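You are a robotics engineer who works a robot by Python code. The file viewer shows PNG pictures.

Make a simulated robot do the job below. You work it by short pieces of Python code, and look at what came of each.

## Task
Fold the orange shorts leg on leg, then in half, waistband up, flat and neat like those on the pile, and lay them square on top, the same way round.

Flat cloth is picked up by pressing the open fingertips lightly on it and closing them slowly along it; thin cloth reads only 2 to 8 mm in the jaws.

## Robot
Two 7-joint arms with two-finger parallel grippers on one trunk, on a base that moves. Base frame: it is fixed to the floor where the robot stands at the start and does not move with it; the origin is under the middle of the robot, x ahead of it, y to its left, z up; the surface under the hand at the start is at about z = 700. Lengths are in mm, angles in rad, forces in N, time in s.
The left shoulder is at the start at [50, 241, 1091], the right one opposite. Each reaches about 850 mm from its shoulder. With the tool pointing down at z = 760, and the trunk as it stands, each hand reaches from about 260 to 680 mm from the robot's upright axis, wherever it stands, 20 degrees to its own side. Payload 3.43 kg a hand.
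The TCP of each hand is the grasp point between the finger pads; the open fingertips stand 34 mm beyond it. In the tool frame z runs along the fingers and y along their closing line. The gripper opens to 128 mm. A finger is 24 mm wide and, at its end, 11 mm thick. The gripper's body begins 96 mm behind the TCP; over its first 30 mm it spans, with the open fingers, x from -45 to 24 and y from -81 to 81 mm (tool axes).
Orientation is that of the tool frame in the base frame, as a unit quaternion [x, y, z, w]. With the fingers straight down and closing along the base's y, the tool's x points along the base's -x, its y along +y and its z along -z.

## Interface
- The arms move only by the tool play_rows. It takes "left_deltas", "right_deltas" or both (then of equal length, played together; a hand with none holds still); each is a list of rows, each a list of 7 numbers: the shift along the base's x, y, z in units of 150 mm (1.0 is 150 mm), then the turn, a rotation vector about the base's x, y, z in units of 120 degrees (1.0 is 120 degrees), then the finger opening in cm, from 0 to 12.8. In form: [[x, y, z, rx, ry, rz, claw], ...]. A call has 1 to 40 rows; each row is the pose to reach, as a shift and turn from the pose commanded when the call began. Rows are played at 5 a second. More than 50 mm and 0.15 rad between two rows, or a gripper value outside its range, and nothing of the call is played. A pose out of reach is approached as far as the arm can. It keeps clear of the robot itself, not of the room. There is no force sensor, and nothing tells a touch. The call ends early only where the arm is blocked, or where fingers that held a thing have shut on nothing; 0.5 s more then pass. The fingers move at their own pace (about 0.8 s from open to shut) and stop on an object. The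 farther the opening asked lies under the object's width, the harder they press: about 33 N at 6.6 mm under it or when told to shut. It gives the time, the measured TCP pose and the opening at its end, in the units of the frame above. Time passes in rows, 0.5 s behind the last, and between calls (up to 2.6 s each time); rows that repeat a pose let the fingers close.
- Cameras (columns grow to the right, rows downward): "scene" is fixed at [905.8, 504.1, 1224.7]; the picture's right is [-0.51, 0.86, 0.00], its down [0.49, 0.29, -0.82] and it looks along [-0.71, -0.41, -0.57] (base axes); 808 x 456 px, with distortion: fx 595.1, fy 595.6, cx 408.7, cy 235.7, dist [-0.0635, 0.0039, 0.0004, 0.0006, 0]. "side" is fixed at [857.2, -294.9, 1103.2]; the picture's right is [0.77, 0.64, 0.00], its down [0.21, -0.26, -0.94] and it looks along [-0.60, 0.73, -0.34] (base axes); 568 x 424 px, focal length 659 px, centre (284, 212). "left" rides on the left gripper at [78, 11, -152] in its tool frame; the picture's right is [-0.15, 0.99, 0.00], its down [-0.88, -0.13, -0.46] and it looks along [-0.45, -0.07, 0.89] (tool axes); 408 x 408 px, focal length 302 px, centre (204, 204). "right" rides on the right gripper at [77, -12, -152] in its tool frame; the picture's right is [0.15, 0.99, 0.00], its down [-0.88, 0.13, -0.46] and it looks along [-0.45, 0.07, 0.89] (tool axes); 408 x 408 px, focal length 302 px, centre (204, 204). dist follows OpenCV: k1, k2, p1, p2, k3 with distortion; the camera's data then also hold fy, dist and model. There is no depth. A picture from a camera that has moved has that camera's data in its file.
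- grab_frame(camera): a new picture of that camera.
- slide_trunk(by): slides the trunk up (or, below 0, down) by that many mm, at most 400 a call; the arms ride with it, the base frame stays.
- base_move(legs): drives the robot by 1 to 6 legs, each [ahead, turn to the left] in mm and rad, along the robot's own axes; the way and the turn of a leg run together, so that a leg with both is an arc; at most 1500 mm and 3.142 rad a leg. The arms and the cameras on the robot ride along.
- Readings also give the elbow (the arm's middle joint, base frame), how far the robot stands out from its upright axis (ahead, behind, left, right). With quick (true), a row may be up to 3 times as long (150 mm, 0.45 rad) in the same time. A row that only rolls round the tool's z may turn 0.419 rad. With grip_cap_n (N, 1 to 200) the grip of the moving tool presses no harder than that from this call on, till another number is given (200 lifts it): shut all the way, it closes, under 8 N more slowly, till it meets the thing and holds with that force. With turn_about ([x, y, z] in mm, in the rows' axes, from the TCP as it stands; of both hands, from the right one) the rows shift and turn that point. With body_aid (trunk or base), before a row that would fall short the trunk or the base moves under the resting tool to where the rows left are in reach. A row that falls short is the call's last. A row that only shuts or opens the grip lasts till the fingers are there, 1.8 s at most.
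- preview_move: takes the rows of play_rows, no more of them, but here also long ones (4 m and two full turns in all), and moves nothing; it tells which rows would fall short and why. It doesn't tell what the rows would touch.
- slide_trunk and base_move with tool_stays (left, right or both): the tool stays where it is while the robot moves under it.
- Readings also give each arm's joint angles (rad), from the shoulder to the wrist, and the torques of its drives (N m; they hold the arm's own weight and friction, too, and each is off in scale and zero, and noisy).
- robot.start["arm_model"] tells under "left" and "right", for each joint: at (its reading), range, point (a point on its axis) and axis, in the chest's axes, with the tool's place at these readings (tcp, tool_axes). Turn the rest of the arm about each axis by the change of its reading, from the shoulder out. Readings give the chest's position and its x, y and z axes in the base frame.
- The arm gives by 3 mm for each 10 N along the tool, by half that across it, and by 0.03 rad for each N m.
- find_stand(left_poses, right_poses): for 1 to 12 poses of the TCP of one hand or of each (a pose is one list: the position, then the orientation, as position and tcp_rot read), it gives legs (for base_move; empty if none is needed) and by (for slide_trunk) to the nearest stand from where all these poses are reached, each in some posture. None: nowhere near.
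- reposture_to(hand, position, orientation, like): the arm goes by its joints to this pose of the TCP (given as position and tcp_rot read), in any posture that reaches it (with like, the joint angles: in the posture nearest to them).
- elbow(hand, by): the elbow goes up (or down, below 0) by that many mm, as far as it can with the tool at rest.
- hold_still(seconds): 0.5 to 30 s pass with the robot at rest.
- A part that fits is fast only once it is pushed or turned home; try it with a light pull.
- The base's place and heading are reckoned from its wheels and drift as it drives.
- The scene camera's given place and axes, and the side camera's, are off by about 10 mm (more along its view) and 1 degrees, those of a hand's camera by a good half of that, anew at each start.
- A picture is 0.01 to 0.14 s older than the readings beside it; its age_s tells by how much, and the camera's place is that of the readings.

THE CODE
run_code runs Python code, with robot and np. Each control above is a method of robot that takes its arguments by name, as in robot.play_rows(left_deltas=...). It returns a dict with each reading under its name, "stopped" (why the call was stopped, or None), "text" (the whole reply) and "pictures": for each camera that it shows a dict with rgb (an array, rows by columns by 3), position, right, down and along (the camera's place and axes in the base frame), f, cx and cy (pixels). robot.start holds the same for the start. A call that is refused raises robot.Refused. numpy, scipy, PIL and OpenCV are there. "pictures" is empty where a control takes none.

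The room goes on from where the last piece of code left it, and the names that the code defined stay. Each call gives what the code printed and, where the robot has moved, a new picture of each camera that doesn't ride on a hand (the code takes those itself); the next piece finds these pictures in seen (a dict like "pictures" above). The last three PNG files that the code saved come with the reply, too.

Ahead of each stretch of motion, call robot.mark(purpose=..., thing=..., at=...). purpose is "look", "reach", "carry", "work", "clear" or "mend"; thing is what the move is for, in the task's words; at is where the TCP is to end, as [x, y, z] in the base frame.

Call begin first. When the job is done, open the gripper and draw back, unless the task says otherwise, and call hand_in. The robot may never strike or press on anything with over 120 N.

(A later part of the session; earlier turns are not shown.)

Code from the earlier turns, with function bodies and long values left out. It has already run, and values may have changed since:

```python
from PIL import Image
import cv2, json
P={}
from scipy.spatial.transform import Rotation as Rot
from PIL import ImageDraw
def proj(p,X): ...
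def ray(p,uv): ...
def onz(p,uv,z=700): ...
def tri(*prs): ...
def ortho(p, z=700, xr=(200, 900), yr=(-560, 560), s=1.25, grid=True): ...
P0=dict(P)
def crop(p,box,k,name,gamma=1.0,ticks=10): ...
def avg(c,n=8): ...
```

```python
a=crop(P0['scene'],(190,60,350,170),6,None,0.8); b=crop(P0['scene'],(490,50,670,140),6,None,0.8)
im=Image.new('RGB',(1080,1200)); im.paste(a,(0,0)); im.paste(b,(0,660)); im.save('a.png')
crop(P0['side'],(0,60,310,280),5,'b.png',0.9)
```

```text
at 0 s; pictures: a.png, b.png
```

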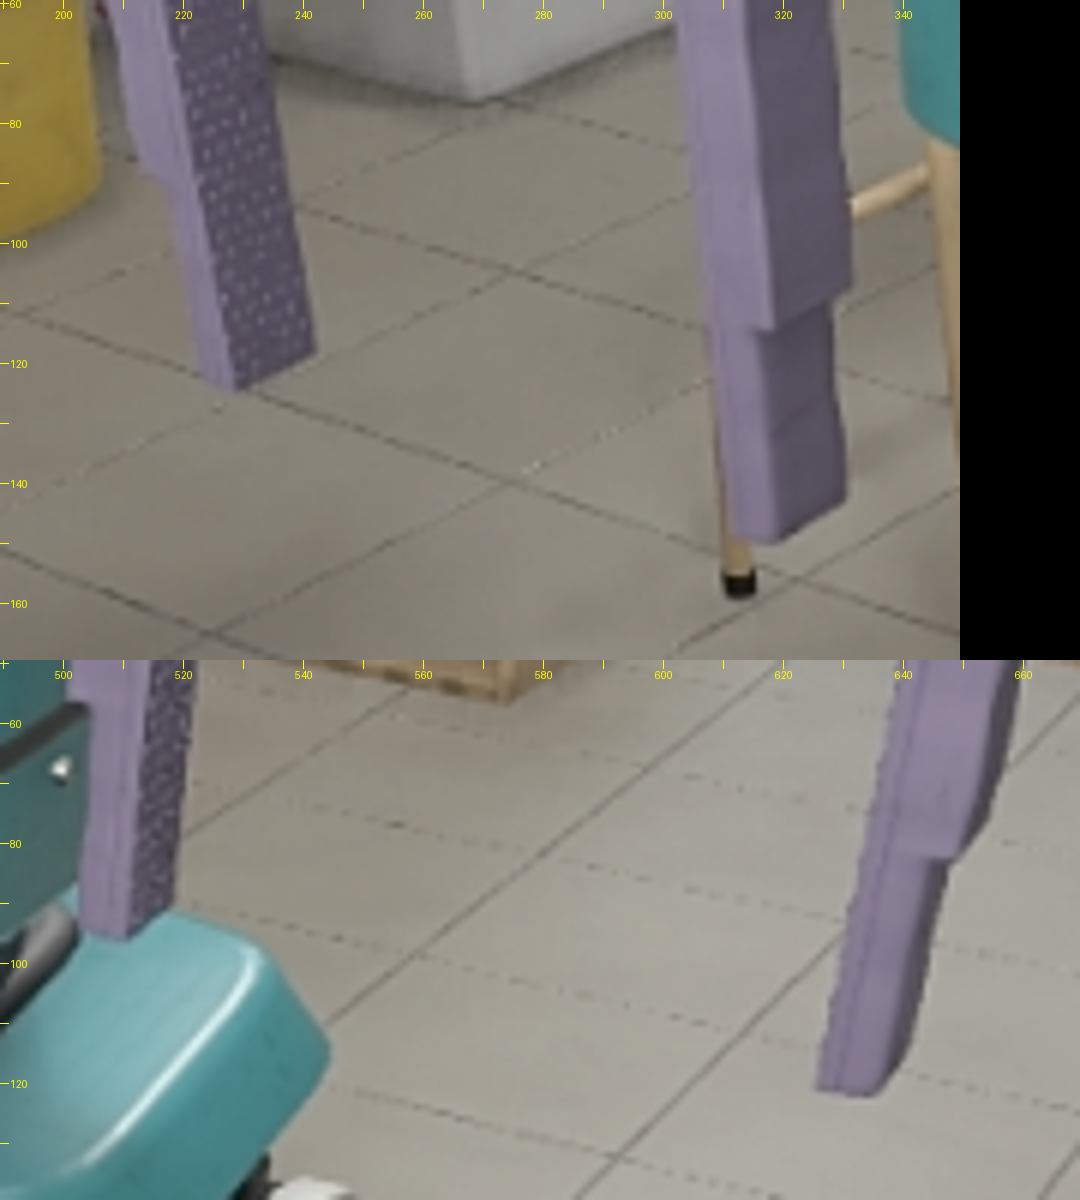

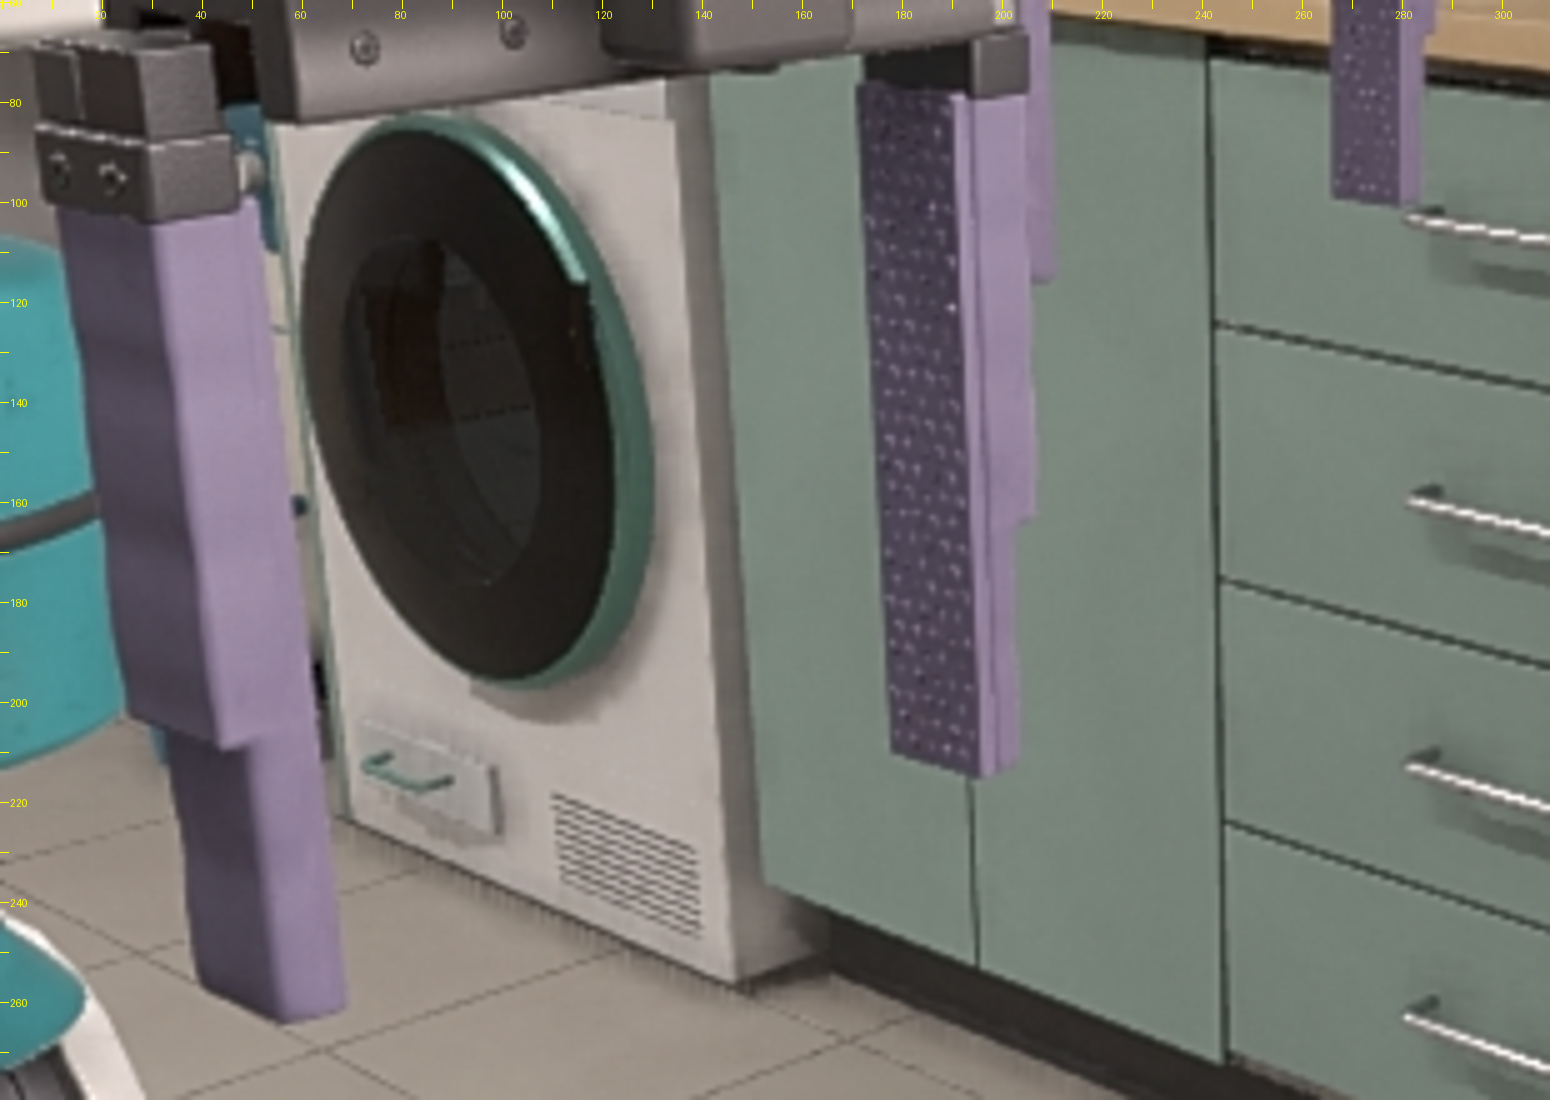

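```python
from scipy.optimize import least_squares
Lp=np.array(robot.start['left_position']);Rp=np.array(robot.start['right_position'])
def tip(T,sx,sy): return T+np.array([12*sx,64*sy,-34])
known=[('scene',tip(Rp,1,-1),(228.8,124.7)),('scene',tip(Rp,-1,-1),(242.3,118)),('scene',tip(Rp,1,1),(312,149)),
('scene',tip(Lp,1,-1),(511.2,96.2)),('scene',tip(Lp,-1,-1),(518.2,90.8)),('scene',tip(Lp,1,1),(625.5,121.2)),
('side',tip(Rp,-1,1),(177.7,209.9)),('side',tip(Rp,1,1),(195.5,215.1)),('side',tip(Rp,1,-1),(68.9,261.1)),('side',tip(Lp,-1,1),(265.9,99.1)),('side',tip(Lp,1,1),(279.7,100.5)),
('left',tip(Lp,-1,-1),(100.3,180.8)),('left',tip(Lp,1,-1),(110.5,211.3)),('left',tip(Lp,-1,1),(300.8,152)),('left',tip(Lp,1,1),(300.5,183.3)),
('right',tip(Rp,-1,-1),(104.5,147.3)),('right',tip(Rp,1,-1),(104,179)),('right',tip(Rp,-1,1),(296.3,177.3)),('right',tip(Rp,1,1),(286.8,206.5))]
pts={'A':{'left':(13.3,204.8),'right':(190.5,71.5),'scene':(308.5,243.2)},
'B':{'left':(142.3,193.3),'right':(352.5,110.5),'scene':(427.2,299.2),'side':(246.2,344.8)},
'C':{'left':(178.8,190.3),'right':(393.5,121),'scene':(466.8,317.2),'side':(281.8,327.2)},
'D':{'scene':(633.8,389.8),'side':(376.8,271.2)},
'E':{'left':(172.5,262.5),'scene':(377.8,381.8),'side':(364.2,383.5)},
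'T1':{'left':(345.5,142.5),'scene':(686.8,383.5),'side':(368.8,258.8)},
'NL':{'left':(292,255.8),'side':(459.5,311.8)},'NR':{'right':(187.8,183.3),'scene':(244.8,308.8)}}
floor=[('left',(56.5,117.8)),('left',(136.3,110.3)),('left',(218,102.5)),('left',(301.5,95)),
('scene',(546.5,292.2)),('scene',(641.8,329.5)),('scene',(670.2,276.2)),('scene',(582.5,245.5)),('scene',(274.5,139.8)),('scene',(225,165)),('scene',(322.3,155.8)),('scene',(274.2,104)),('scene',(273.2,184.3)),
('side',(156.5,317.2)),('side',(105.8,291.2)),('side',(220.8,288.5)),('side',(79.5,350.8)),('side',(167.8,267.8))]
for c,uv in floor: print(c,onz(P0[c],uv,0).round())
for c,X,uv in known: print(c,(proj(P0[c],X)[0]-uv).round(1))
```

```text
left [ 356. -232.    0.]
left [373.  68.   0.]
left [389. 368.   0.]
left [407. 667.   0.]
scene [-557.  152.    0.]
scene [-537.  456.    0.]
scene [-842.  482.    0.]
scene [-864.  176.    0.]
scene [ -965. -1325.     0.]
scene [ -664. -1348.     0.]
scene [ -947. -1030.     0.]
scene [-1296. -1617.     0.]
scene [ -642. -1051.     0.]
side [-755.  977.    0.]
side [-1055.   988.     0.]
side [-740. 1275.    0.]
side [-774.  683.    0.]
side [-1036.  1273.     0.]
scene [-11.7   9.7]
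scene [-11.3   9.2]
scene [-13.8   9.6]
scene [-14.5  11.2]
scene [-13.3   9.7]
scene [-17.5  11. ]
side [ 12.1 -11.7]
side [ 12.7 -11.4]
side [ 17.1 -14.7]
side [11.7 -8.8]
side [11.6 -8.3]
left [ 4.4 -3.5]
left [ 4.3 -2.3]
left [-0.5 -2. ]
left [-0.1  1.2]
right [2.8 3.8]
right [3.2 6.4]
right [5.7 1.4]
right [5.2 3.7]
at 0 s; pictures: none, as the robot has not moved
```

```python
cams=['scene','side','left','right']
def adj(p,d):
    # d: 3 shift (camera axes), 3 rotation (camera axes)
    M=np.stack([p['right'],p['down'],p['along']],1).astype(float)
    U,_,Vt=np.linalg.svd(M);M=U@Vt
    q=dict(p); q['position']=np.asarray(p['position'])+M@d[:3]
    M2=M@Rot.from_rotvec(d[3:6]).as_matrix()
    q['right'],q['down'],q['along']=M2.T; return q
names=list(pts)
th0=np.radians(-3.3); o0=np.array([373,68.])
def gridpt(g,ij):
    c,s=np.cos(g[2]),np.sin(g[2]); return np.array([g[0]+g[3]*(c*ij[0]-s*ij[1]),g[1]+g[3]*(s*ij[0]+c*ij[1]),0])
fidx=[]
for c,uv in floor:
    w=onz(P0[c],uv,0)[:2]-o0; cc,ss=np.cos(th0),np.sin(th0)
    ij=np.array([cc*w[0]+ss*w[1],-ss*w[0]+cc*w[1]])/300; fidx.append(ij)
print(np.round(fidx,2).tolist())
fidx=np.round(fidx)
tabedge=[('right',(129.5,4)),('right',(404.5,75.8)),('left',(0,172.3)),('left',(200,153.5)),('side',(159.5,364.5)),('scene',(179.2,168.5)),('scene',(528,316))]
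def res(x,verbose=False):
    C={c:adj(P0[c],x[6*i:6*i+6]) for i,c in enumerate(cams)}
    g=x[24:28]; X=dict(zip(names,x[28:28+3*len(names)].reshape(-1,3))); ty,tz,fw,fo=x[-4:]
    r=[]
    for i,c in enumerate(cams):
        k=1 if i<2 else .6
        r+=list(x[6*i:6*i+3]/(np.array([8,8,14])*k))+list(x[6*i+3:6*i+6]/(0.015*k))
    for c,W,uv in known:
        T=Lp if abs(W[0]-Lp[0])<20 else Rp
        W=W+np.sign(W-T)*np.array([fw,fo,0])
        e=proj(C[c],W)[0]-uv; r+=list(e/0.8)
        if verbose: print('k',c,e.round(1))
    for n in names:
        for c,uv in pts[n].items():
            e=proj(C[c],X[n])[0]-uv; r+=list(e/(0.6 if n in('E','T1') else 1.3))
            if verbose: print(n,c,e.round(1))
    for (c,uv),ij in zip(floor,fidx):
        e=proj(C[c],gridpt(g,ij))[0]-uv; r+=list(e/0.5)
        if verbose: print('f',c,e.round(1))
    n=np.array([np.cos(ty),np.sin(ty),0])
    for c,uv in tabedge:
        e=(onz(C[c],uv,tz)-X['T1'])@n; r.append(e/1.2)
        if verbose: print('e',c,round(e,1))
    r+=[(X['T1'][2]-tz)/.3,fw/1,fo/1,(tz-700)/10]
    return np.array(r)
x0=np.r_[np.zeros(24),373,68,th0,300,np.concatenate([tri(*[(P0[c],uv) for c,uv in pts[n].items()])[0] for n in names]),th0,700,0,0]
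s=least_squares(res,x0,x_scale='jac',loss='soft_l1'); x=s.x; res(x,True)
CAL={c:x[6*i:6*i+6].copy() for i,c in enumerate(cams)}
for c in cams: print(c,CAL[c][:3].round(1),np.degrees(CAL[c][3:]).round(2))
print(x[24:28],x[-4:])
for n,X in zip(names,x[28:-4].reshape(-1,3)): print(n,X.round(1))
```

```text
[[0.0, -1.0], [-0.0, -0.0], [-0.0, 1.0], [-0.0, 2.0], [-3.11, 0.1], [-3.1, 1.12], [-4.12, 1.14], [-4.14, 0.12], [-4.18, -4.89], [-3.18, -4.91], [-4.18, -3.91], [-5.23, -5.93], [-3.16, -3.92], [-3.93, 2.81], [-4.93, 2.79], [-3.94, 3.8], [-3.94, 1.83], [-4.92, 3.74]]
k scene [0.4 0.3]
k scene [0.  0.3]
k scene [-0.4 -0.2]
k scene [-0.5  0.5]
k scene [ 0.3 -0.5]
k scene [0.1 0.1]
k side [ 0.2 -0.1]
k side [ 0.1 -0. ]
k side [-0.1 -0. ]
k side [ 0.2 -0.4]
k side [-0.5 -0. ]
k left [ 0.2 -0.1]
k left [ 0.1 -0.6]
k left [-0.3 -0.2]
k left [0.2 1.3]
k right [-0.3  0.3]
k right [-0.1  0.3]
k right [ 0.1 -0.2]
k right [ 0.2 -0.4]
A left [-0.8 -0.3]
A right [ 1.3 -0. ]
A scene [-1.1  0.3]
B left [-0.9 -0.6]
B right [-0.4 -0.3]
B scene [ 0.1 -0.1]
B side [ 1.7 -0.3]
C left [-0.4 -0.4]
C right [ 0.1 -0.1]
C scene [-0.3  0.3]
C side [ 0.3 -0.4]
D scene [ 0.3 -0.9]
D side [0.7 1.1]
E left [0.1 0.2]
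E scene [0.  0.1]
E side [-0.2 -0. ]
T1 left [ 0.2 -0.1]
T1 scene [ 0.2 -0.2]
T1 side [-0.8  0.2]
NL left [-0.7 -0.8]
NL side [ 0.6 -0.4]
NR right [ 0.4 -0.2]
NR scene [-0.4 -0. ]
f left [-0.1  0.1]
f left [-0.   0.1]
f left [0.  0.1]
f left [ 0.2 -0.3]
f scene [0.3 0. ]
f scene [-0.   0.2]
f scene [-0.5 -0.3]
f scene [0. 0.]
f scene [-0.2 -0.4]
f scene [-0.4 -0. ]
f scene [0.1 0. ]
f scene [0.8 0.5]
f scene [ 0.2 -0. ]
f side [-0.7 -0.2]
f side [0.5 0.2]
f side [-1.6  0.4]
f side [0.1 0. ]
f side [ 1.3 -0.6]
e right -0.0
e right -0.7
e left 0.3
e left -2.3
e side -0.6
e scene 0.7
e scene -0.5
scene [-2.2  8.7  6.8] [-0.12 -1.07 -0.12]
side [-0.4 -6.1  7.3] [0.41 1.05 0.2 ]
left [ 1.7 -2.3  2.1] [-0.28 -0.11  0.33]
right [ 2.   2.2 -4.9] [-0.21  0.27 -0.62]
[ 3.76084238e+02  6.92588697e+01 -6.10339108e-02  3.00005332e+02] [-6.30329419e-02  6.98271389e+02 -6.91749201e-01  8.42662456e-01]
A [387.3   7.6 709.5]
B [399.9 215.9 705.5]
C [404.2 274.7 704.7]
D [414.6 484.8 706.5]
E [545.9 236.6 702.8]
T1 [368.5 534.5 698.3]
NL [559.  448.7 705.3]
NR [534.3  23.  703.4]
at 0 s; pictures: none, as the robot has not moved
```

```python
def cal(p,c): return adj(p,CAL[c])
C0={c:cal(P0[c],c) for c in cams}
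# pile corners on the cross fold
print('far corner',tri((C0['scene'],(175,274.5)),(C0['right'],(109.5,186))))
print('near corner',tri((C0['scene'],(284.5,206.5)),(C0['right'],(123.5,14))))
print('edge crossing',tri((C0['scene'],(263,199)),(C0['right'],(100,13.5))))
def blend(ps,z,**k):
    A=[np.asarray(ortho(p,z,grid=False,**k)).astype(float) for p in ps]
    return A
ortho(C0['scene'],703,xr=(280,820),yr=(-380,560),s=1.6).save('o1.png')
ortho(C0['side'],703,xr=(280,820),yr=(-380,560),s=1.6).save('o2.png')
ortho(C0['right'],703,xr=(280,820),yr=(-380,560),s=1.6).save('o3.png')
```

```text
far corner (array([547.86749135, -84.18952745, 724.21680022]), [1.4, 1.4])
near corner (array([342.4457686 , -72.44664797, 723.14457892]), [0.4, 0.4])
edge crossing (array([350.35582077, -99.68269732, 731.96331873]), [6.8, 6.8])
at 0 s; pictures: o1.png, o2.png, o3.png
```

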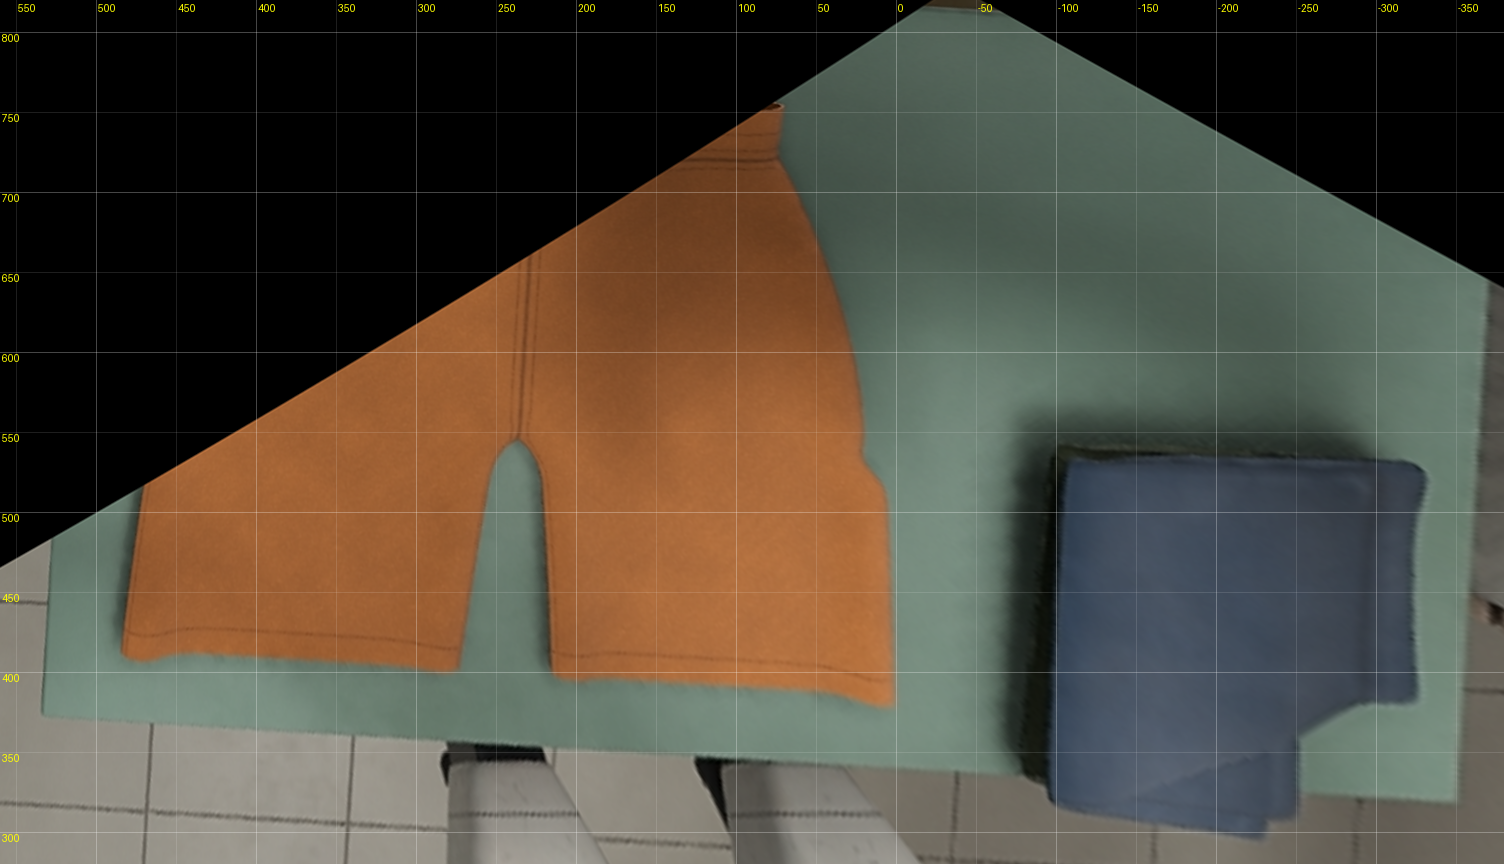

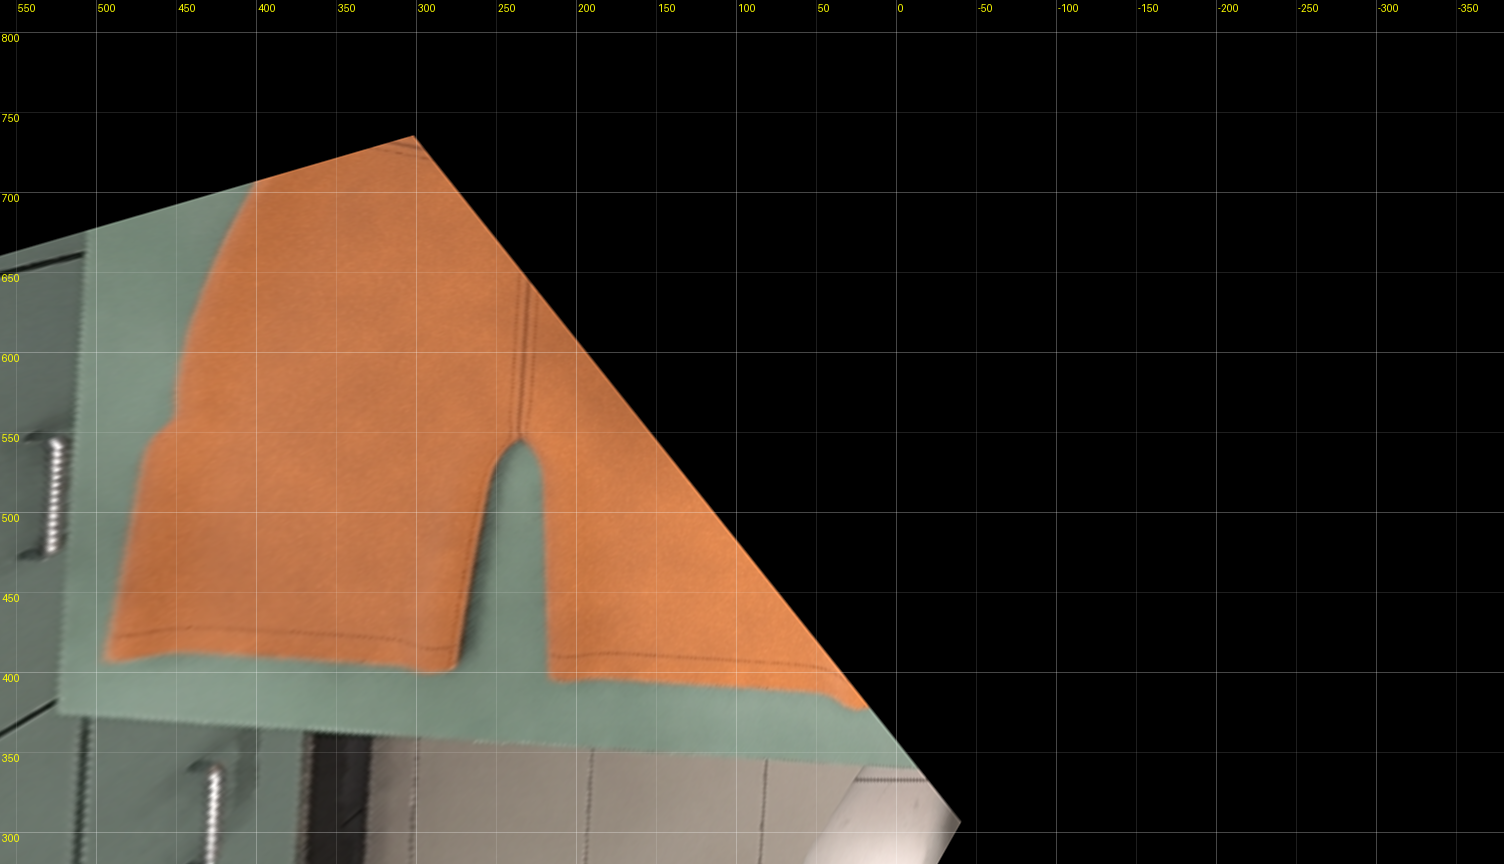

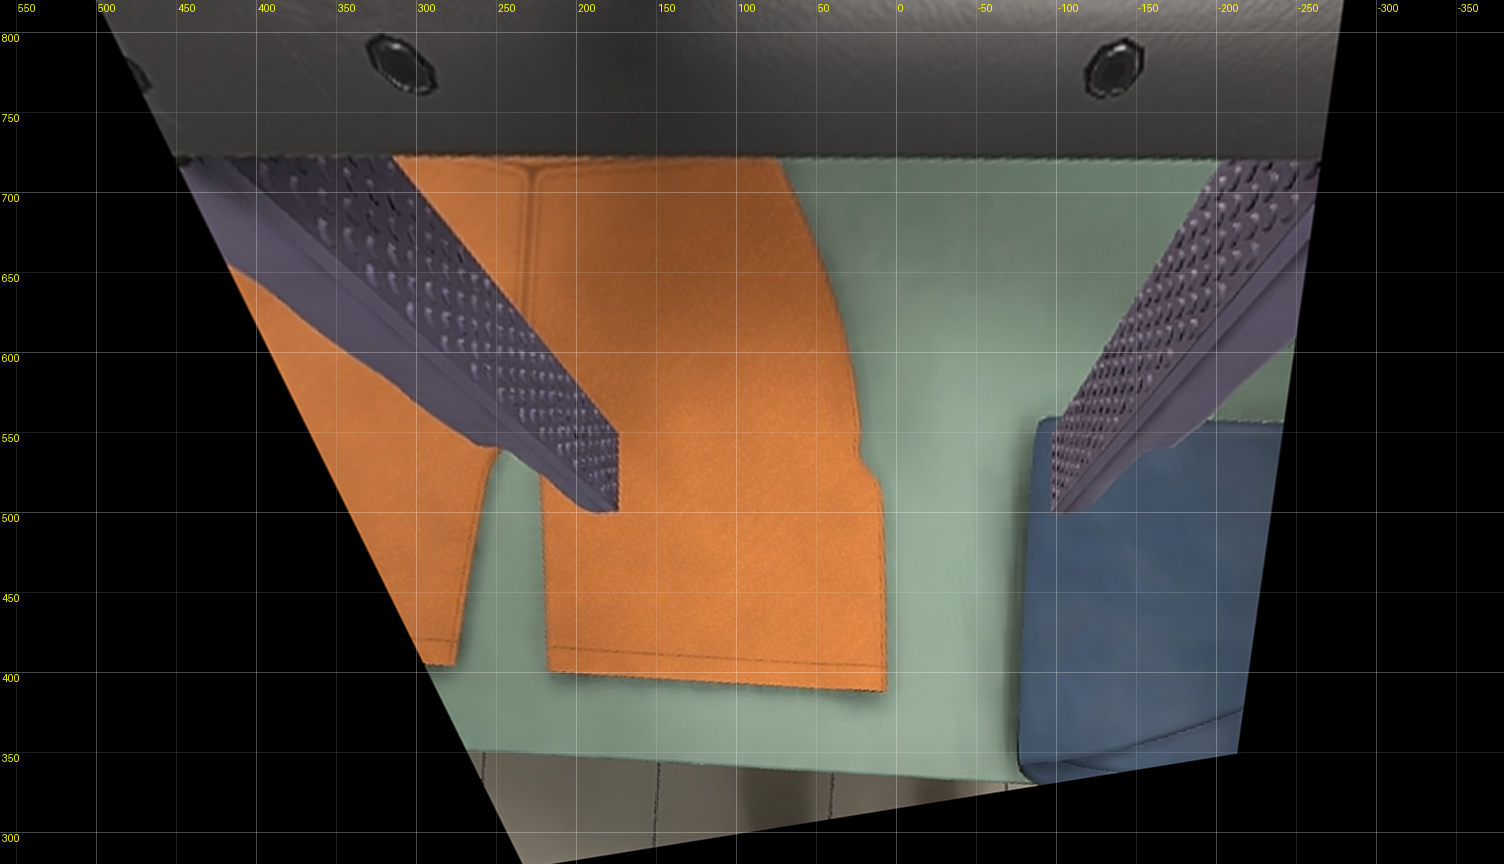

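```python
a=ortho(C0['scene'],728,xr=(290,600),yr=(-350,-30),s=2.4); b=ortho(C0['right'],728,xr=(290,600),yr=(-350,-30),s=2.4)
im=Image.new('RGB',(a.width*2,a.height)); im.paste(a.point(lambda v:int(255*(v/255)**.7)),(0,0)); im.paste(b,(a.width,0)); im.save('o1.png')
print(robot.start['text'])
import inspect
print([m for m in dir(robot) if not m.startswith('_')])
for m in ['play_rows','preview_move','base_move','find_stand','reposture_to','slide_trunk','elbow','mark']:
    try: print(m,inspect.signature(getattr(robot,m)))
    except Exception as e: print(m,e)
```

```text
time: 0.0
left_position: [290.8, 331.0, 990.5]
left_tcp_rot: [0.0, 1.0, 0.0, 0.0]
left_opening: 128.0
left_joint angles: [0.105, 2.033, 0.225, 2.283, -1.009, 1.51, -2.419]
left_joint torques: [3.42, 6.18, 3.59, -3.81, -0.04, -0.02, 0.0]
left_elbow: [55.0, 517.0, 1235.0]
right_position: [439.3, 28.2, 945.5]
right_tcp_rot: [0.0, 1.0, 0.0, 0.0]
right_opening: 128.0
right_joint angles: [1.827, 0.12, -1.607, 1.456, -1.316, 1.595, -1.808]
right_joint torques: [17.31, 1.26, 7.34, -2.17, 0.1, 0.05, -0.05]
right_elbow: [350.0, -259.0, 1169.0]
trunk travel left (down, up): [-262.0, 139.0]
robot x, y, heading: [3.4, 1.2, 0.001]
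stands out: [480.0, 280.0, 590.0, 310.0]
chest position: [0.0, 0.0, 1091.1]
chest axes: [[1.0, 0.0, 0.0], [0.0, 1.0, 0.0], [0.0, 0.0, 1.0]]
['Refused', 'start']
play_rows (**given)
preview_move (**given)
base_move (**given)
find_stand (**given)
reposture_to (**given)
slide_trunk (**given)
elbow (**given)
mark (**given)
at 0 s; pictures: o1.png
```

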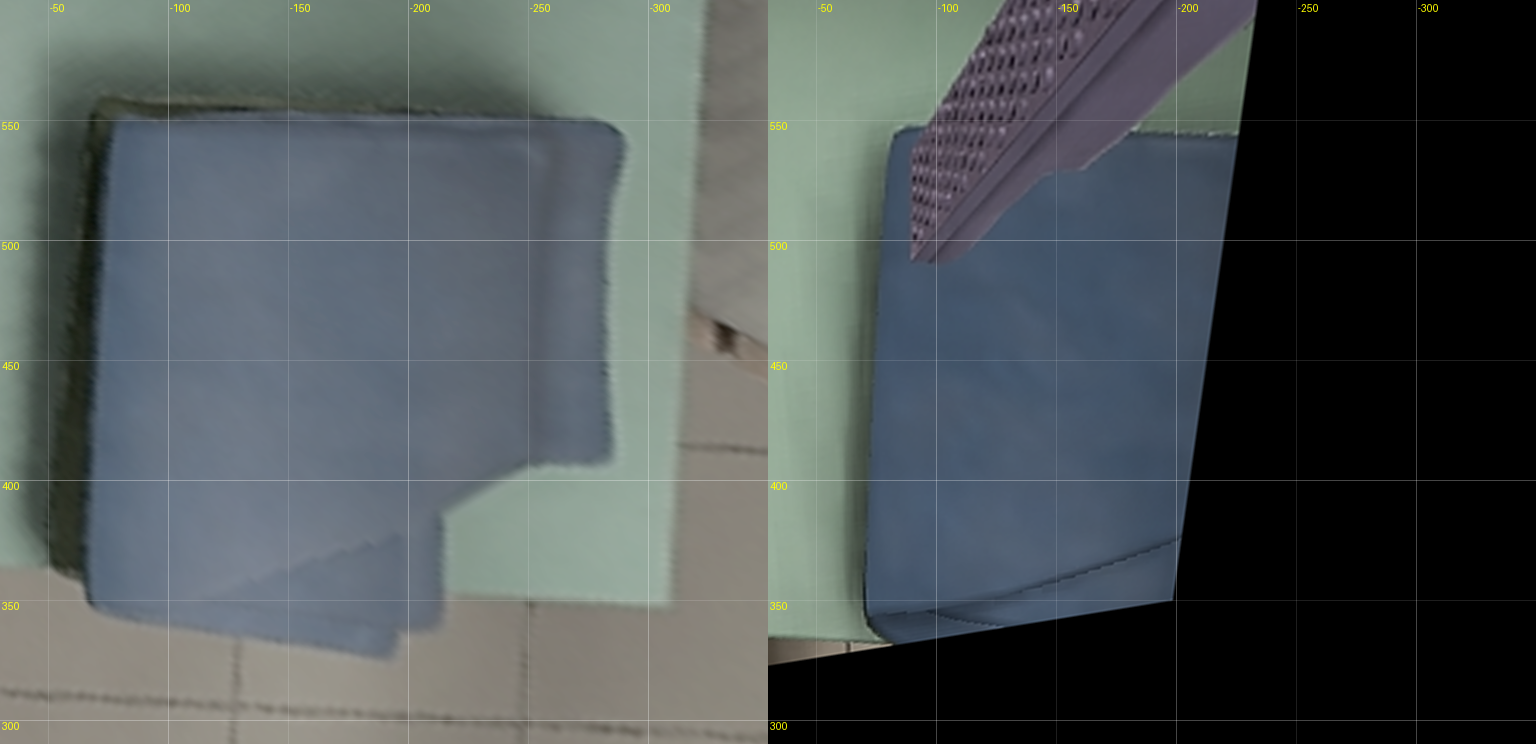

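```python
crop(C0['scene'],(320,0,580,310),4,'a.png',0.8)
crop(C0['left'],(0,0,408,180),3,'b.png',0.8)
crop(C0['side'],(0,80,160,424),3,'c.png',0.8)
r=robot.find_stand(left_poses=[[745,375,733,0,1,0,0],[735,85,740,0,1,0,0]],right_poses=[[430,465,733,0,1,0,0],[405,25,740,0,1,0,0]])
print(r)
```

```text
{'stopped': None, 'text': 'legs: None\nby: None', 'legs': None, 'by': None, 'pictures': {}}
at 0 s; pictures: scene, side, a.png, b.png, c.png
```

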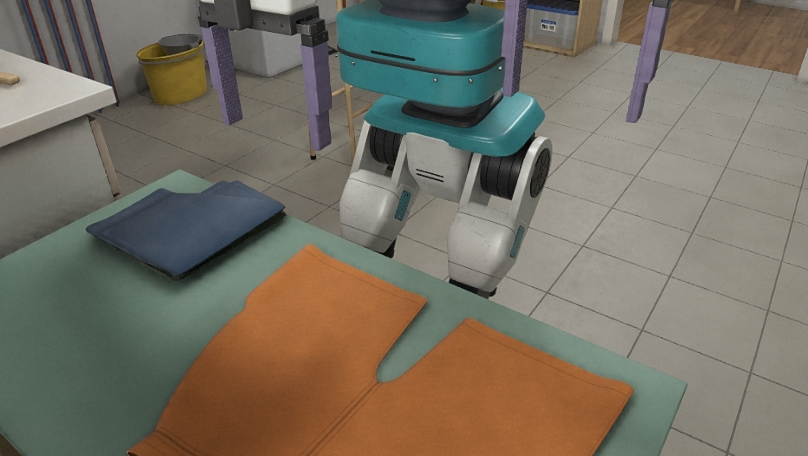

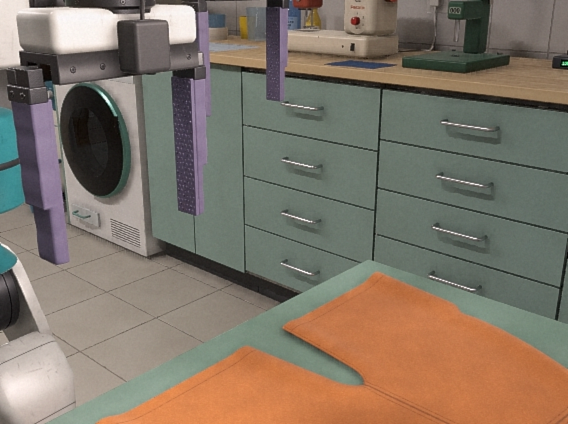

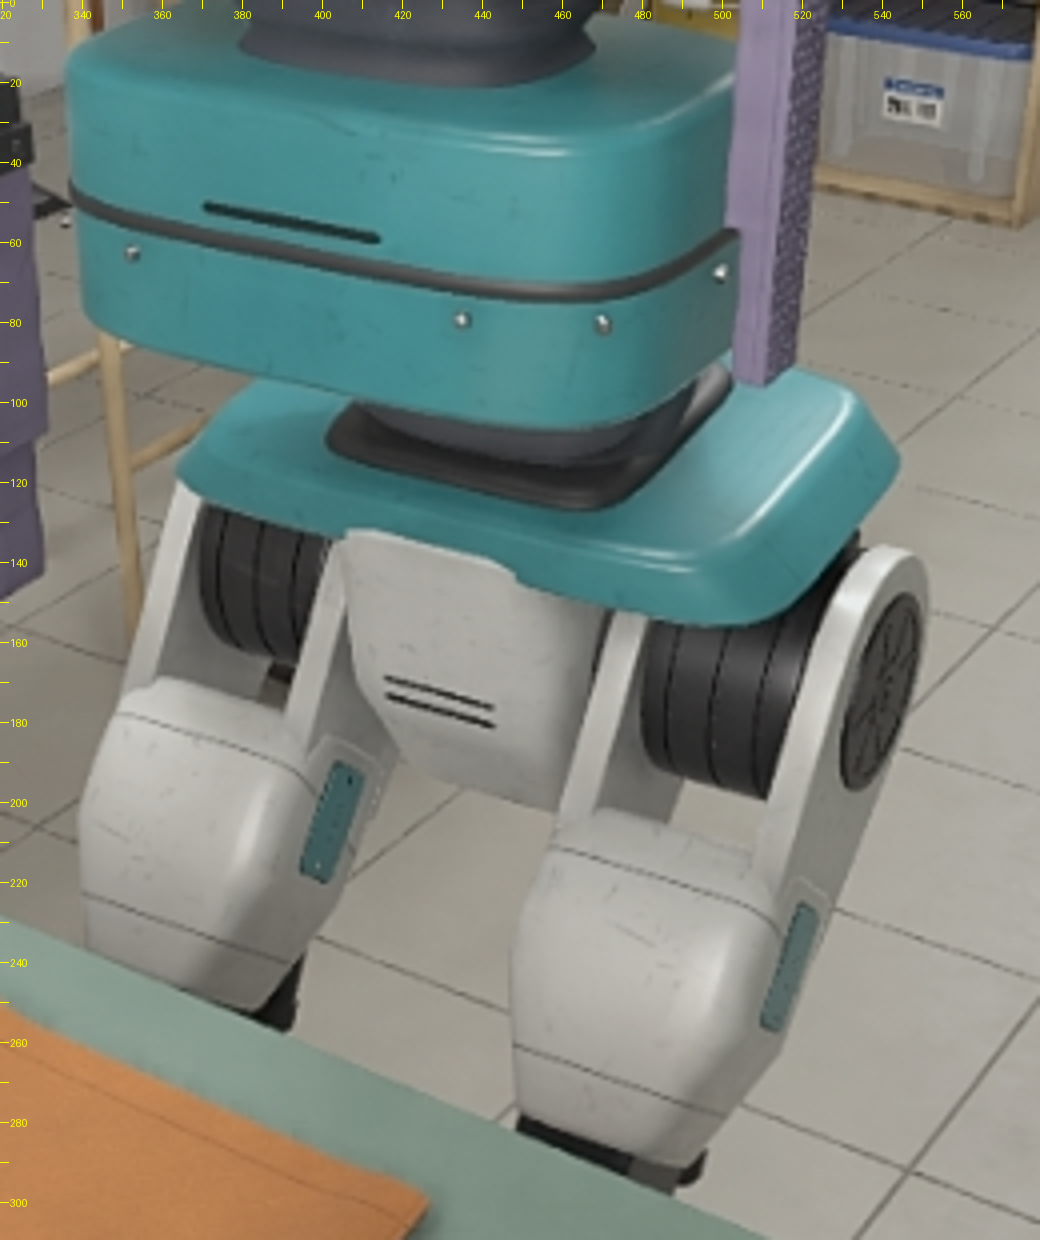

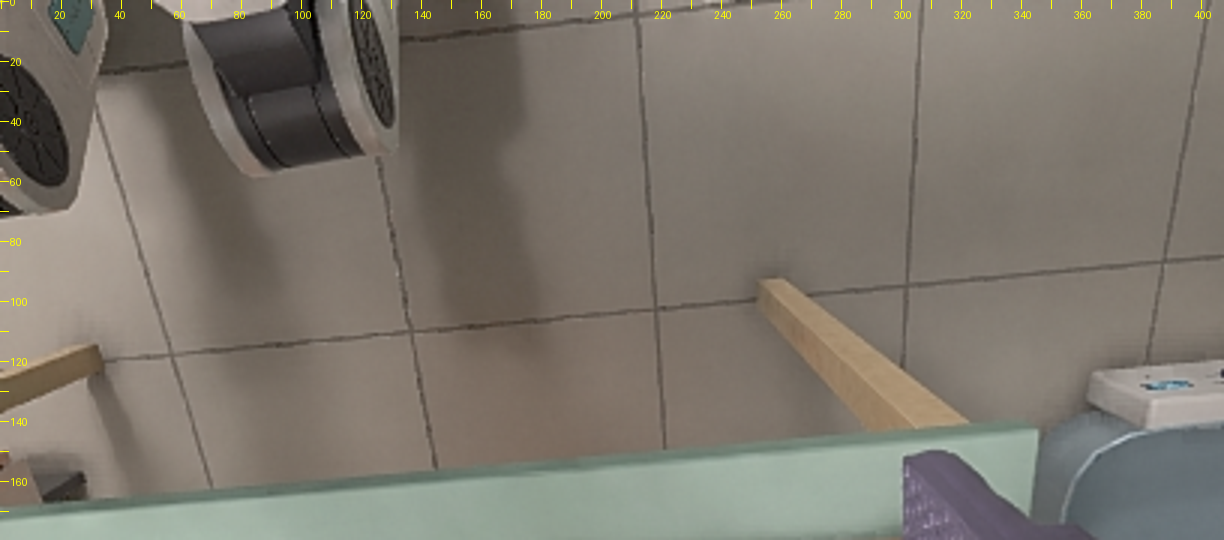

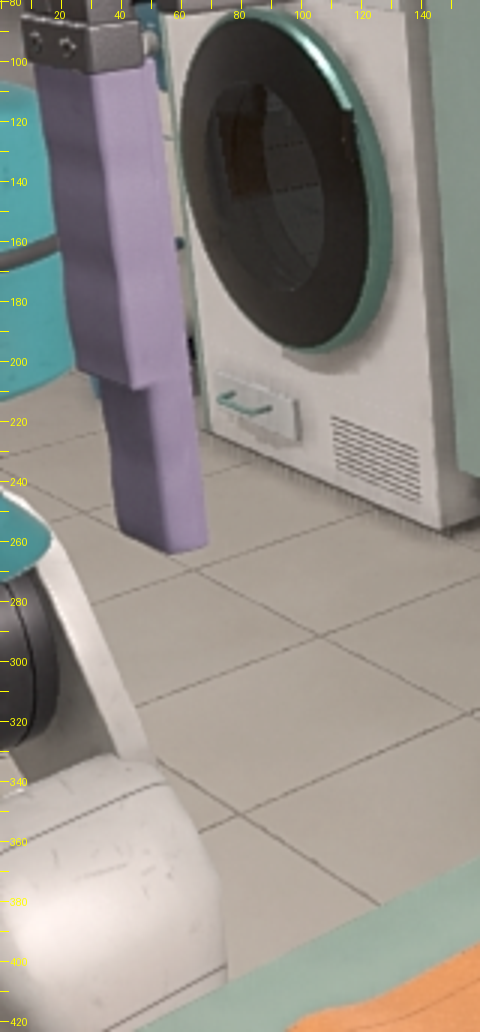

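```python
def mirror(p,a,b):
    f=lambda X: np.r_[proj(p,X)[0]-a,proj(p,X*[1,-1,1])[0]-b]
    s=least_squares(f,np.array([100,100,600.])); return s.x.round(),np.abs(s.fun).max().round(1)
S=C0['scene']
print('thigh seam in',mirror(S,(458,211),(398,196)),'out',mirror(S,(512,231),(348,178)))
print('low seam in',mirror(S,(448,261),(391,240)),'out',mirror(S,(501,279),(340,222)))
print('chest screws',mirror(S,(434.5,79),(352.5,62.5)))
print('hip plate',mirror(S,(505,155),(365,118)))
print('knee',mirror(C0['left'],(83,58),(22,69)))
print('table legs',onz(C0['left'],(255,93),0).round(),onz(C0['left'],(31,115),0).round(), 'bucket',onz(C0['left'],(361,125),300).round(),onz(C0['left'],(361,125),0).round())
print('T2',onz(S,(179.2,168.5),699).round())
print('counter',onz(S,(115,88),900).round(),onz(S,(115,88),750).round(),onz(S,(115,195),0).round())
AM=robot.start['arm_model']
def fk(h,q):
    m=AM[h]; R=np.eye(3); t=np.zeros(3); pts=[];axs=[]
    for i in range(7):
        a=np.array(m['axis'][i]);a=a/np.linalg.norm(a);p=np.array(m['point'][i])
        pts.append(R@p+t); axs.append(R@a)
        Ri=Rot.from_rotvec(a*(q[i]-m['at'][i])).as_matrix()
        t=R@(p-Ri@p)+t; R=R@Ri
    return R@np.array(m['tcp'])+t, R@np.array(m['tool_axes']).T, np.array(pts), np.array(axs)
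for h in AM: 
    q=np.zeros(7); T,R,p,a=fk(h,q); print(h,T.round(),R.round(2),p.round(),a.round(2),sep='\n')
```

```text
thigh seam in (array([ 22.,  68., 580.]), np.float64(1.7)) out (array([ 34., 189., 587.]), np.float64(1.0))
low seam in (array([ 55.,  69., 484.]), np.float64(0.4)) out (array([ 70., 190., 497.]), np.float64(0.2))
chest screws (array([139.,  77., 890.]), np.float64(0.0))
hip plate (array([ 11., 152., 724.]), np.float64(0.8))
knee (array([192.,  73., 385.]), np.float64(0.2))
table legs [382. 503.   0.] [ 333. -319.    0.] bucket [465. 744. 300.] [555. 887.   0.]
T2 [ 314. -357.  699.]
counter [ 422. -307.  900.] [ 191. -694.  750.] [ -205. -1579.     0.]
left
[  50.  241. -846.]
[[-1.  0. -0.]
 [ 0.  1. -0.]
 [ 0. -0. -1.]]
[[  50.  177.    0.]
 [  50.  241.    0.]
 [  50.  241.  -93.]
 [  70.  241. -310.]
 [  50.  241. -406.]
 [  50.  241. -610.]
 [  50.  241. -665.]]
[[ 0. -1.  0.]
 [ 1.  0. -0.]
 [ 0. -0.  1.]
 [-0. -1. -0.]
 [ 0. -0.  1.]
 [-0. -1.  0.]
 [ 0.  0.  1.]]
right
[  50. -241. -846.]
[[-1.  0. -0.]
 [ 0.  1. -0.]
 [ 0. -0. -1.]]
[[  50. -177.    0.]
 [  50. -241.    0.]
 [  50. -241.  -93.]
 [  70. -241. -310.]
 [  50. -241. -406.]
 [  50. -241. -610.]
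 [  50. -241. -665.]]
[[ 0. -1.  0.]
 [-1.  0. -0.]
 [-0.  0. -1.]
 [ 0. -1. -0.]
 [-0.  0. -1.]
 [ 0. -1. -0.]
 [-0. -0. -1.]]
at 0 s; pictures: none, as the robot has not moved
```

```python
TH=np.radians(-3.3); E0=np.array([546,236.6]); ZT=699.
def Rz(a): return Rot.from_rotvec([0,0,a])
def TW(u,v,z): return np.r_[E0+Rz(TH).apply([u,v,0])[:2],z]
def WT(p): return Rz(-TH).apply([p[0]-E0[0],p[1]-E0[1],0])[:2]
DOWN=Rot.from_quat([0,1,0,0])
def ori(yaw=0,roll=0,pitch=0):
    # degrees, table frame: yaw first, then roll about u (+ points the tool to +v), then pitch about v (- points the tool to +u)
    return Rz(TH)*Rot.from_rotvec([0,np.radians(pitch),0])*Rot.from_rotvec([np.radians(roll),0,0])*Rz(np.radians(yaw))*DOWN
def pose_tip(tipw,R): return (np.asarray(tipw,float)-R.apply([0,0,34]),R)
CMD={'left':(np.array(robot.start['left_position']),DOWN),'right':(np.array(robot.start['right_position']),DOWN)}
def rows(h,poses,ref=None):
    p0,R0=(ref or CMD)[h]
    return [[float(v) for v in np.r_[(np.asarray(p)-p0)/150,(R*R0.inv()).as_rotvec()/np.radians(120),g/10]] for p,R,g in poses]
def inrobot(pose,st):
    p,R=pose[:2]; Q=Rz(-np.radians(st[2])); return (Q.apply(np.asarray(p)-[st[0],st[1],0]),Q*R)+tuple(pose[2:])
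def prev(seq):
    L=[inrobot(l+(40,),st) for st,l,r in seq]; Rr=[inrobot(r+(40,),st) for st,l,r in seq]
    try: return robot.preview_move(left_deltas=rows('left',L),right_deltas=rows('right',Rr))['text']
    except robot.Refused as e: return 'REF '+str(e)
def arc(u,Lr,a,hk,roll,yaw=0,pitch=0):
    a=np.radians(a); return pose_tip(TW(u,Lr*np.cos(a),ZT+2+hk*Lr*np.sin(a)+(10 if a>1.6 else 0)),ori(yaw,roll,pitch))
for st in [(160,250,5),(150,270,0),(160,300,0),(170,220,12)]:
    seq=[(st,pose_tip(TW(190,125,800),ori()),pose_tip(TW(-128,210,800),ori())),
         (st,arc(190,125,0,.8,0),arc(-128,210,0,.8,0)),(st,arc(190,125,45,.8,10),arc(-128,210,45,.8,10)),(st,arc(190,125,75,.8,15),arc(-128,210,75,.8,15))]
    print(st,prev(seq))
```

```text
(160, 250, 5) left hand would fall short: row 1, 2, 3, 4 (row 1: joint 1, 2 at its end (1 is at the shoulder); short by 169.0 mm and 0.052 rad; no clear posture reaches the last pose from here; it does with the base 200.0 mm ahead and 0.0 to the left; with body_aid the robot looks for a place from which the rows are in reach)
right hand would fall short: row 1, 2 (row 1: the arm would meet the robot's body; short by 20.0 mm and 0.017 rad; another posture of the arm reaches the last pose; with body_aid the robot looks for a place from which the rows are in reach)
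(150, 270, 0) left hand would fall short: row 1, 2, 3, 4 (row 1: joint 1, 2 at its end (1 is at the shoulder); short by 149.0 mm and 0.017 rad; no clear posture reaches the last pose from here; it does with the base 300.0 mm ahead and 0.0 to the left; with body_aid the robot looks for a place from which the rows are in reach)
right hand would fall short: row 1, 2 (row 1: the arm would meet the robot's body; short by 28.0 mm and 0.0 rad; another posture of the arm reaches the last pose; with body_aid the robot looks for a place from which the rows are in reach)
(160, 300, 0) left hand would fall short: row 1, 2, 3, 4 (row 1: joint 1, 2 at its end (1 is at the shoulder); short by 164.0 mm and 0.017 rad; no clear posture reaches the last pose from here; it does with the base 200.0 mm ahead and 0.0 to the left; with body_aid the robot looks for a place from which the rows are in reach)
(170, 220, 12) left hand would fall short: row 1, 2, 3, 4 (row 1: joint 1, 2 at its end (1 is at the shoulder); short by 199.0 mm and 0.105 rad; no clear posture reaches the last pose from here; it does with the base 200.0 mm ahead and 0.0 to the left; with body_aid the robot looks for a place from which the rows are in reach)
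right hand would fall short: row 1, 2 (row 1: the arm would meet the robot's body; short by 11.0 mm and 0.017 rad; another posture of the arm reaches the last pose; with body_aid the robot looks for a place from which the rows are in reach)
at 0 s; pictures: scene, side
```

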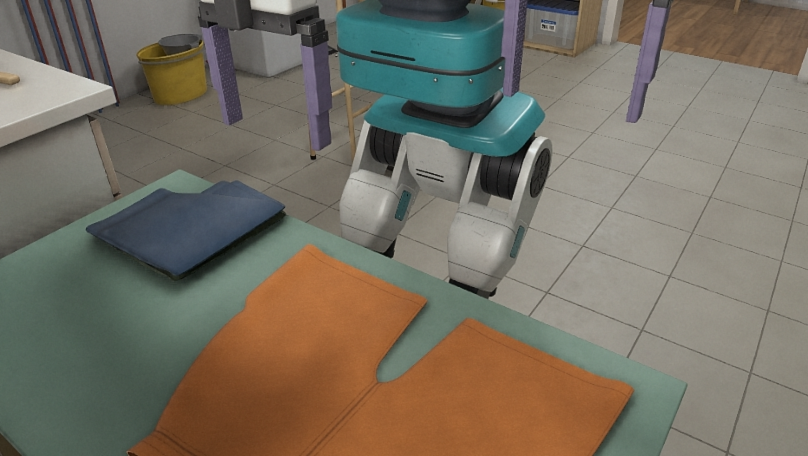

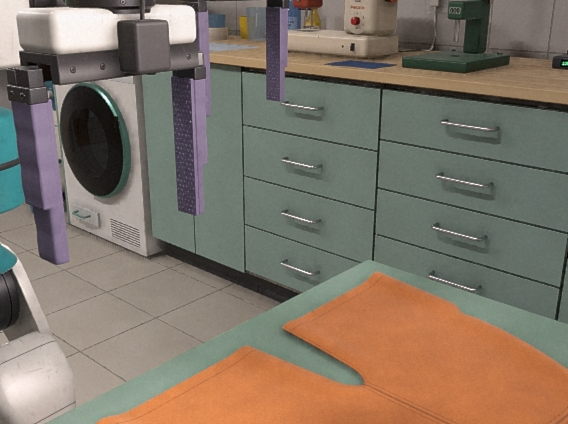

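```python
def RR(yaw,roll=0,pitch=0): return Rz(-TH)*ori(yaw,roll,pitch)
def pv(L,Rr):
    try: return robot.preview_move(left_deltas=rows('left',L),right_deltas=rows('right',Rr))['text']
    except robot.Refused as e: return 'REF '+str(e)
for sep in [260,220,200,180]:
    L=[([330,380,760],RR(0),40),([400,250,740],RR(45),40),([410,150,740],RR(90),40),([410,sep/2,740],RR(90),40)]
    Rr=[([430,-100,800],RR(0),40),([420,-200,740],RR(-45),40),([410,-150,740],RR(-90),40),([410,-sep/2,740],RR(-90),40)]
    print(sep,pv(L,Rr))
for sep in [180,160,140]:
    L=[([330,380,760],RR(0),40),([400,250,740],RR(90),40),([400,200,740],RR(170),40),([410,150,740],RR(270),40),([410,sep/2,740],RR(270),40)]
    Rr=[([430,-100,800],RR(0),40),([420,-200,740],RR(-45),40),([410,-150,740],RR(-90),40),([410,-150,740],RR(-90),40),([410,-sep/2,740],RR(-90),40)]
    print(sep,pv(L,Rr))
```

```text
260 left hand would fall short: row 3, 4 (row 3: joint 1, 2 at its end (1 is at the shoulder); short by 58.0 mm and 0.436 rad; the last pose is in reach with the trunk moved by 100.0 mm; with body_aid the robot looks for a place from which the rows are in reach)
220 left hand would fall short: row 3, 4 (row 3: joint 1, 2 at its end (1 is at the shoulder); short by 58.0 mm and 0.436 rad; the last pose is in reach with the trunk moved by 100.0 mm; with body_aid the robot looks for a place from which the rows are in reach)
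200 left hand would fall short: row 3, 4 (row 3: joint 1, 2 at its end (1 is at the shoulder); short by 58.0 mm and 0.436 rad; the last pose is in reach with the trunk moved by 100.0 mm; with body_aid the robot looks for a place from which the rows are in reach)
180 left hand would fall short: row 3, 4 (row 3: joint 1, 2 at its end (1 is at the shoulder); short by 58.0 mm and 0.436 rad; the last pose is in reach with the trunk moved by 100.0 mm; with body_aid the robot looks for a place from which the rows are in reach)
180 left hand would fall short: row 3, 4, 5 (row 3: joint 1, 2 at its end (1 is at the shoulder); short by 4.0 mm and 0.07 rad; the last pose is in reach with the trunk moved by 100.0 mm; with body_aid the robot looks for a place from which the rows are in reach)
160 left hand would fall short: row 3, 4, 5 (row 3: joint 1, 2 at its end (1 is at the shoulder); short by 4.0 mm and 0.07 rad; the last pose is in reach with the trunk moved by 100.0 mm; with body_aid the robot looks for a place from which the rows are in reach)
140 left hand would fall short: row 3, 4, 5 (row 3: joint 1, 2 at its end (1 is at the shoulder); short by 4.0 mm and 0.07 rad; the last pose is in reach with the trunk moved by 100.0 mm; with body_aid the robot looks for a place from which the rows are in reach)
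at 0 s; pictures: scene, side
```

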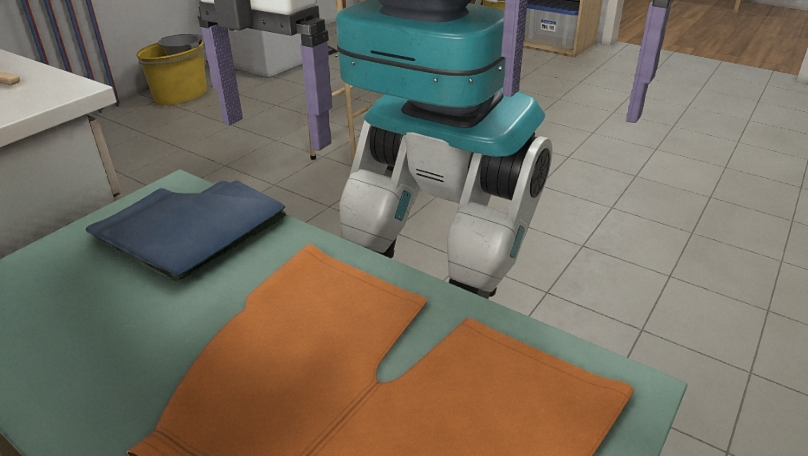

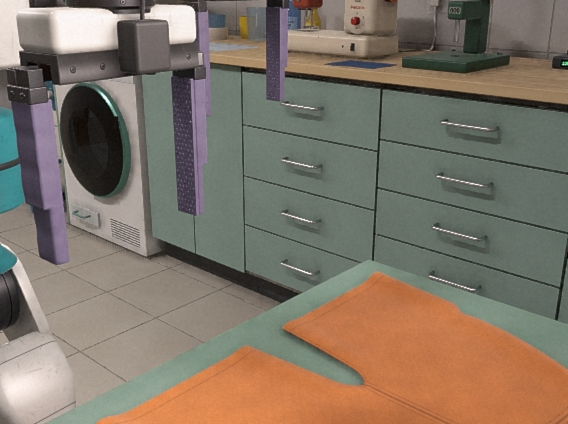

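```python
preL=[([290,400,600],RR(0),40),([330,330,560],RR(0),40),([430,280,740],RR(0),40)]
preR=[([440,-100,900],RR(0),40),([430,-200,800],RR(0),40),([430,-220,740],RR(0),40)]
for sep in [260,220,200,180,100]:
    L=preL+[([400,250,740],RR(45),40),([410,150,740],RR(90),40),([410,sep/2,740],RR(90),40)]
    Rr=preR+[([420,-200,740],RR(-45),40),([410,-150,740],RR(-90),40),([410,-sep/2,740],RR(-90),40)]
    print(sep,pv(L,Rr))
for sep in [180,160,140]:
    L=preL+[([400,250,740],RR(90),40),([400,200,740],RR(170),40),([410,150,740],RR(270),40),([410,sep/2,740],RR(270),40)]
    Rr=preR+[([420,-200,740],RR(-45),40),([410,-150,740],RR(-90),40),([410,-150,740],RR(-90),40),([410,-sep/2,740],RR(-90),40)]
    print(sep,pv(L,Rr))
```

```text
260 every row is in reach
220 every row is in reach
200 every row is in reach
180 every row is in reach
100 left hand would fall short: row 6 (row 6: the arm would meet the other arm; short by 14.0 mm and 0.0 rad; the last pose is in reach with the trunk moved by 100.0 mm; with body_aid the robot looks for a place from which the rows are in reach)
right hand would fall short: row 6 (row 6: the arm would meet the other arm; short by 10.0 mm and 0.0 rad; another posture of the arm reaches the last pose; with body_aid the robot looks for a place from which the rows are in reach)
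180 left hand would fall short: row 6, 7 (row 6: joint 7 at its end (1 is at the shoulder); short by 5.0 mm and 0.419 rad; the last pose is in reach with the trunk moved by 100.0 mm; with body_aid the robot looks for a place from which the rows are in reach)
160 left hand would fall short: row 6, 7 (row 6: joint 7 at its end (1 is at the shoulder); short by 5.0 mm and 0.419 rad; the last pose is in reach with the trunk moved by 100.0 mm; with body_aid the robot looks for a place from which the rows are in reach)
140 left hand would fall short: row 6, 7 (row 6: joint 7 at its end (1 is at the shoulder); short by 5.0 mm and 0.419 rad; the last pose is in reach with the trunk moved by 100.0 mm; with body_aid the robot looks for a place from which the rows are in reach)
at 0 s; pictures: scene, side
```

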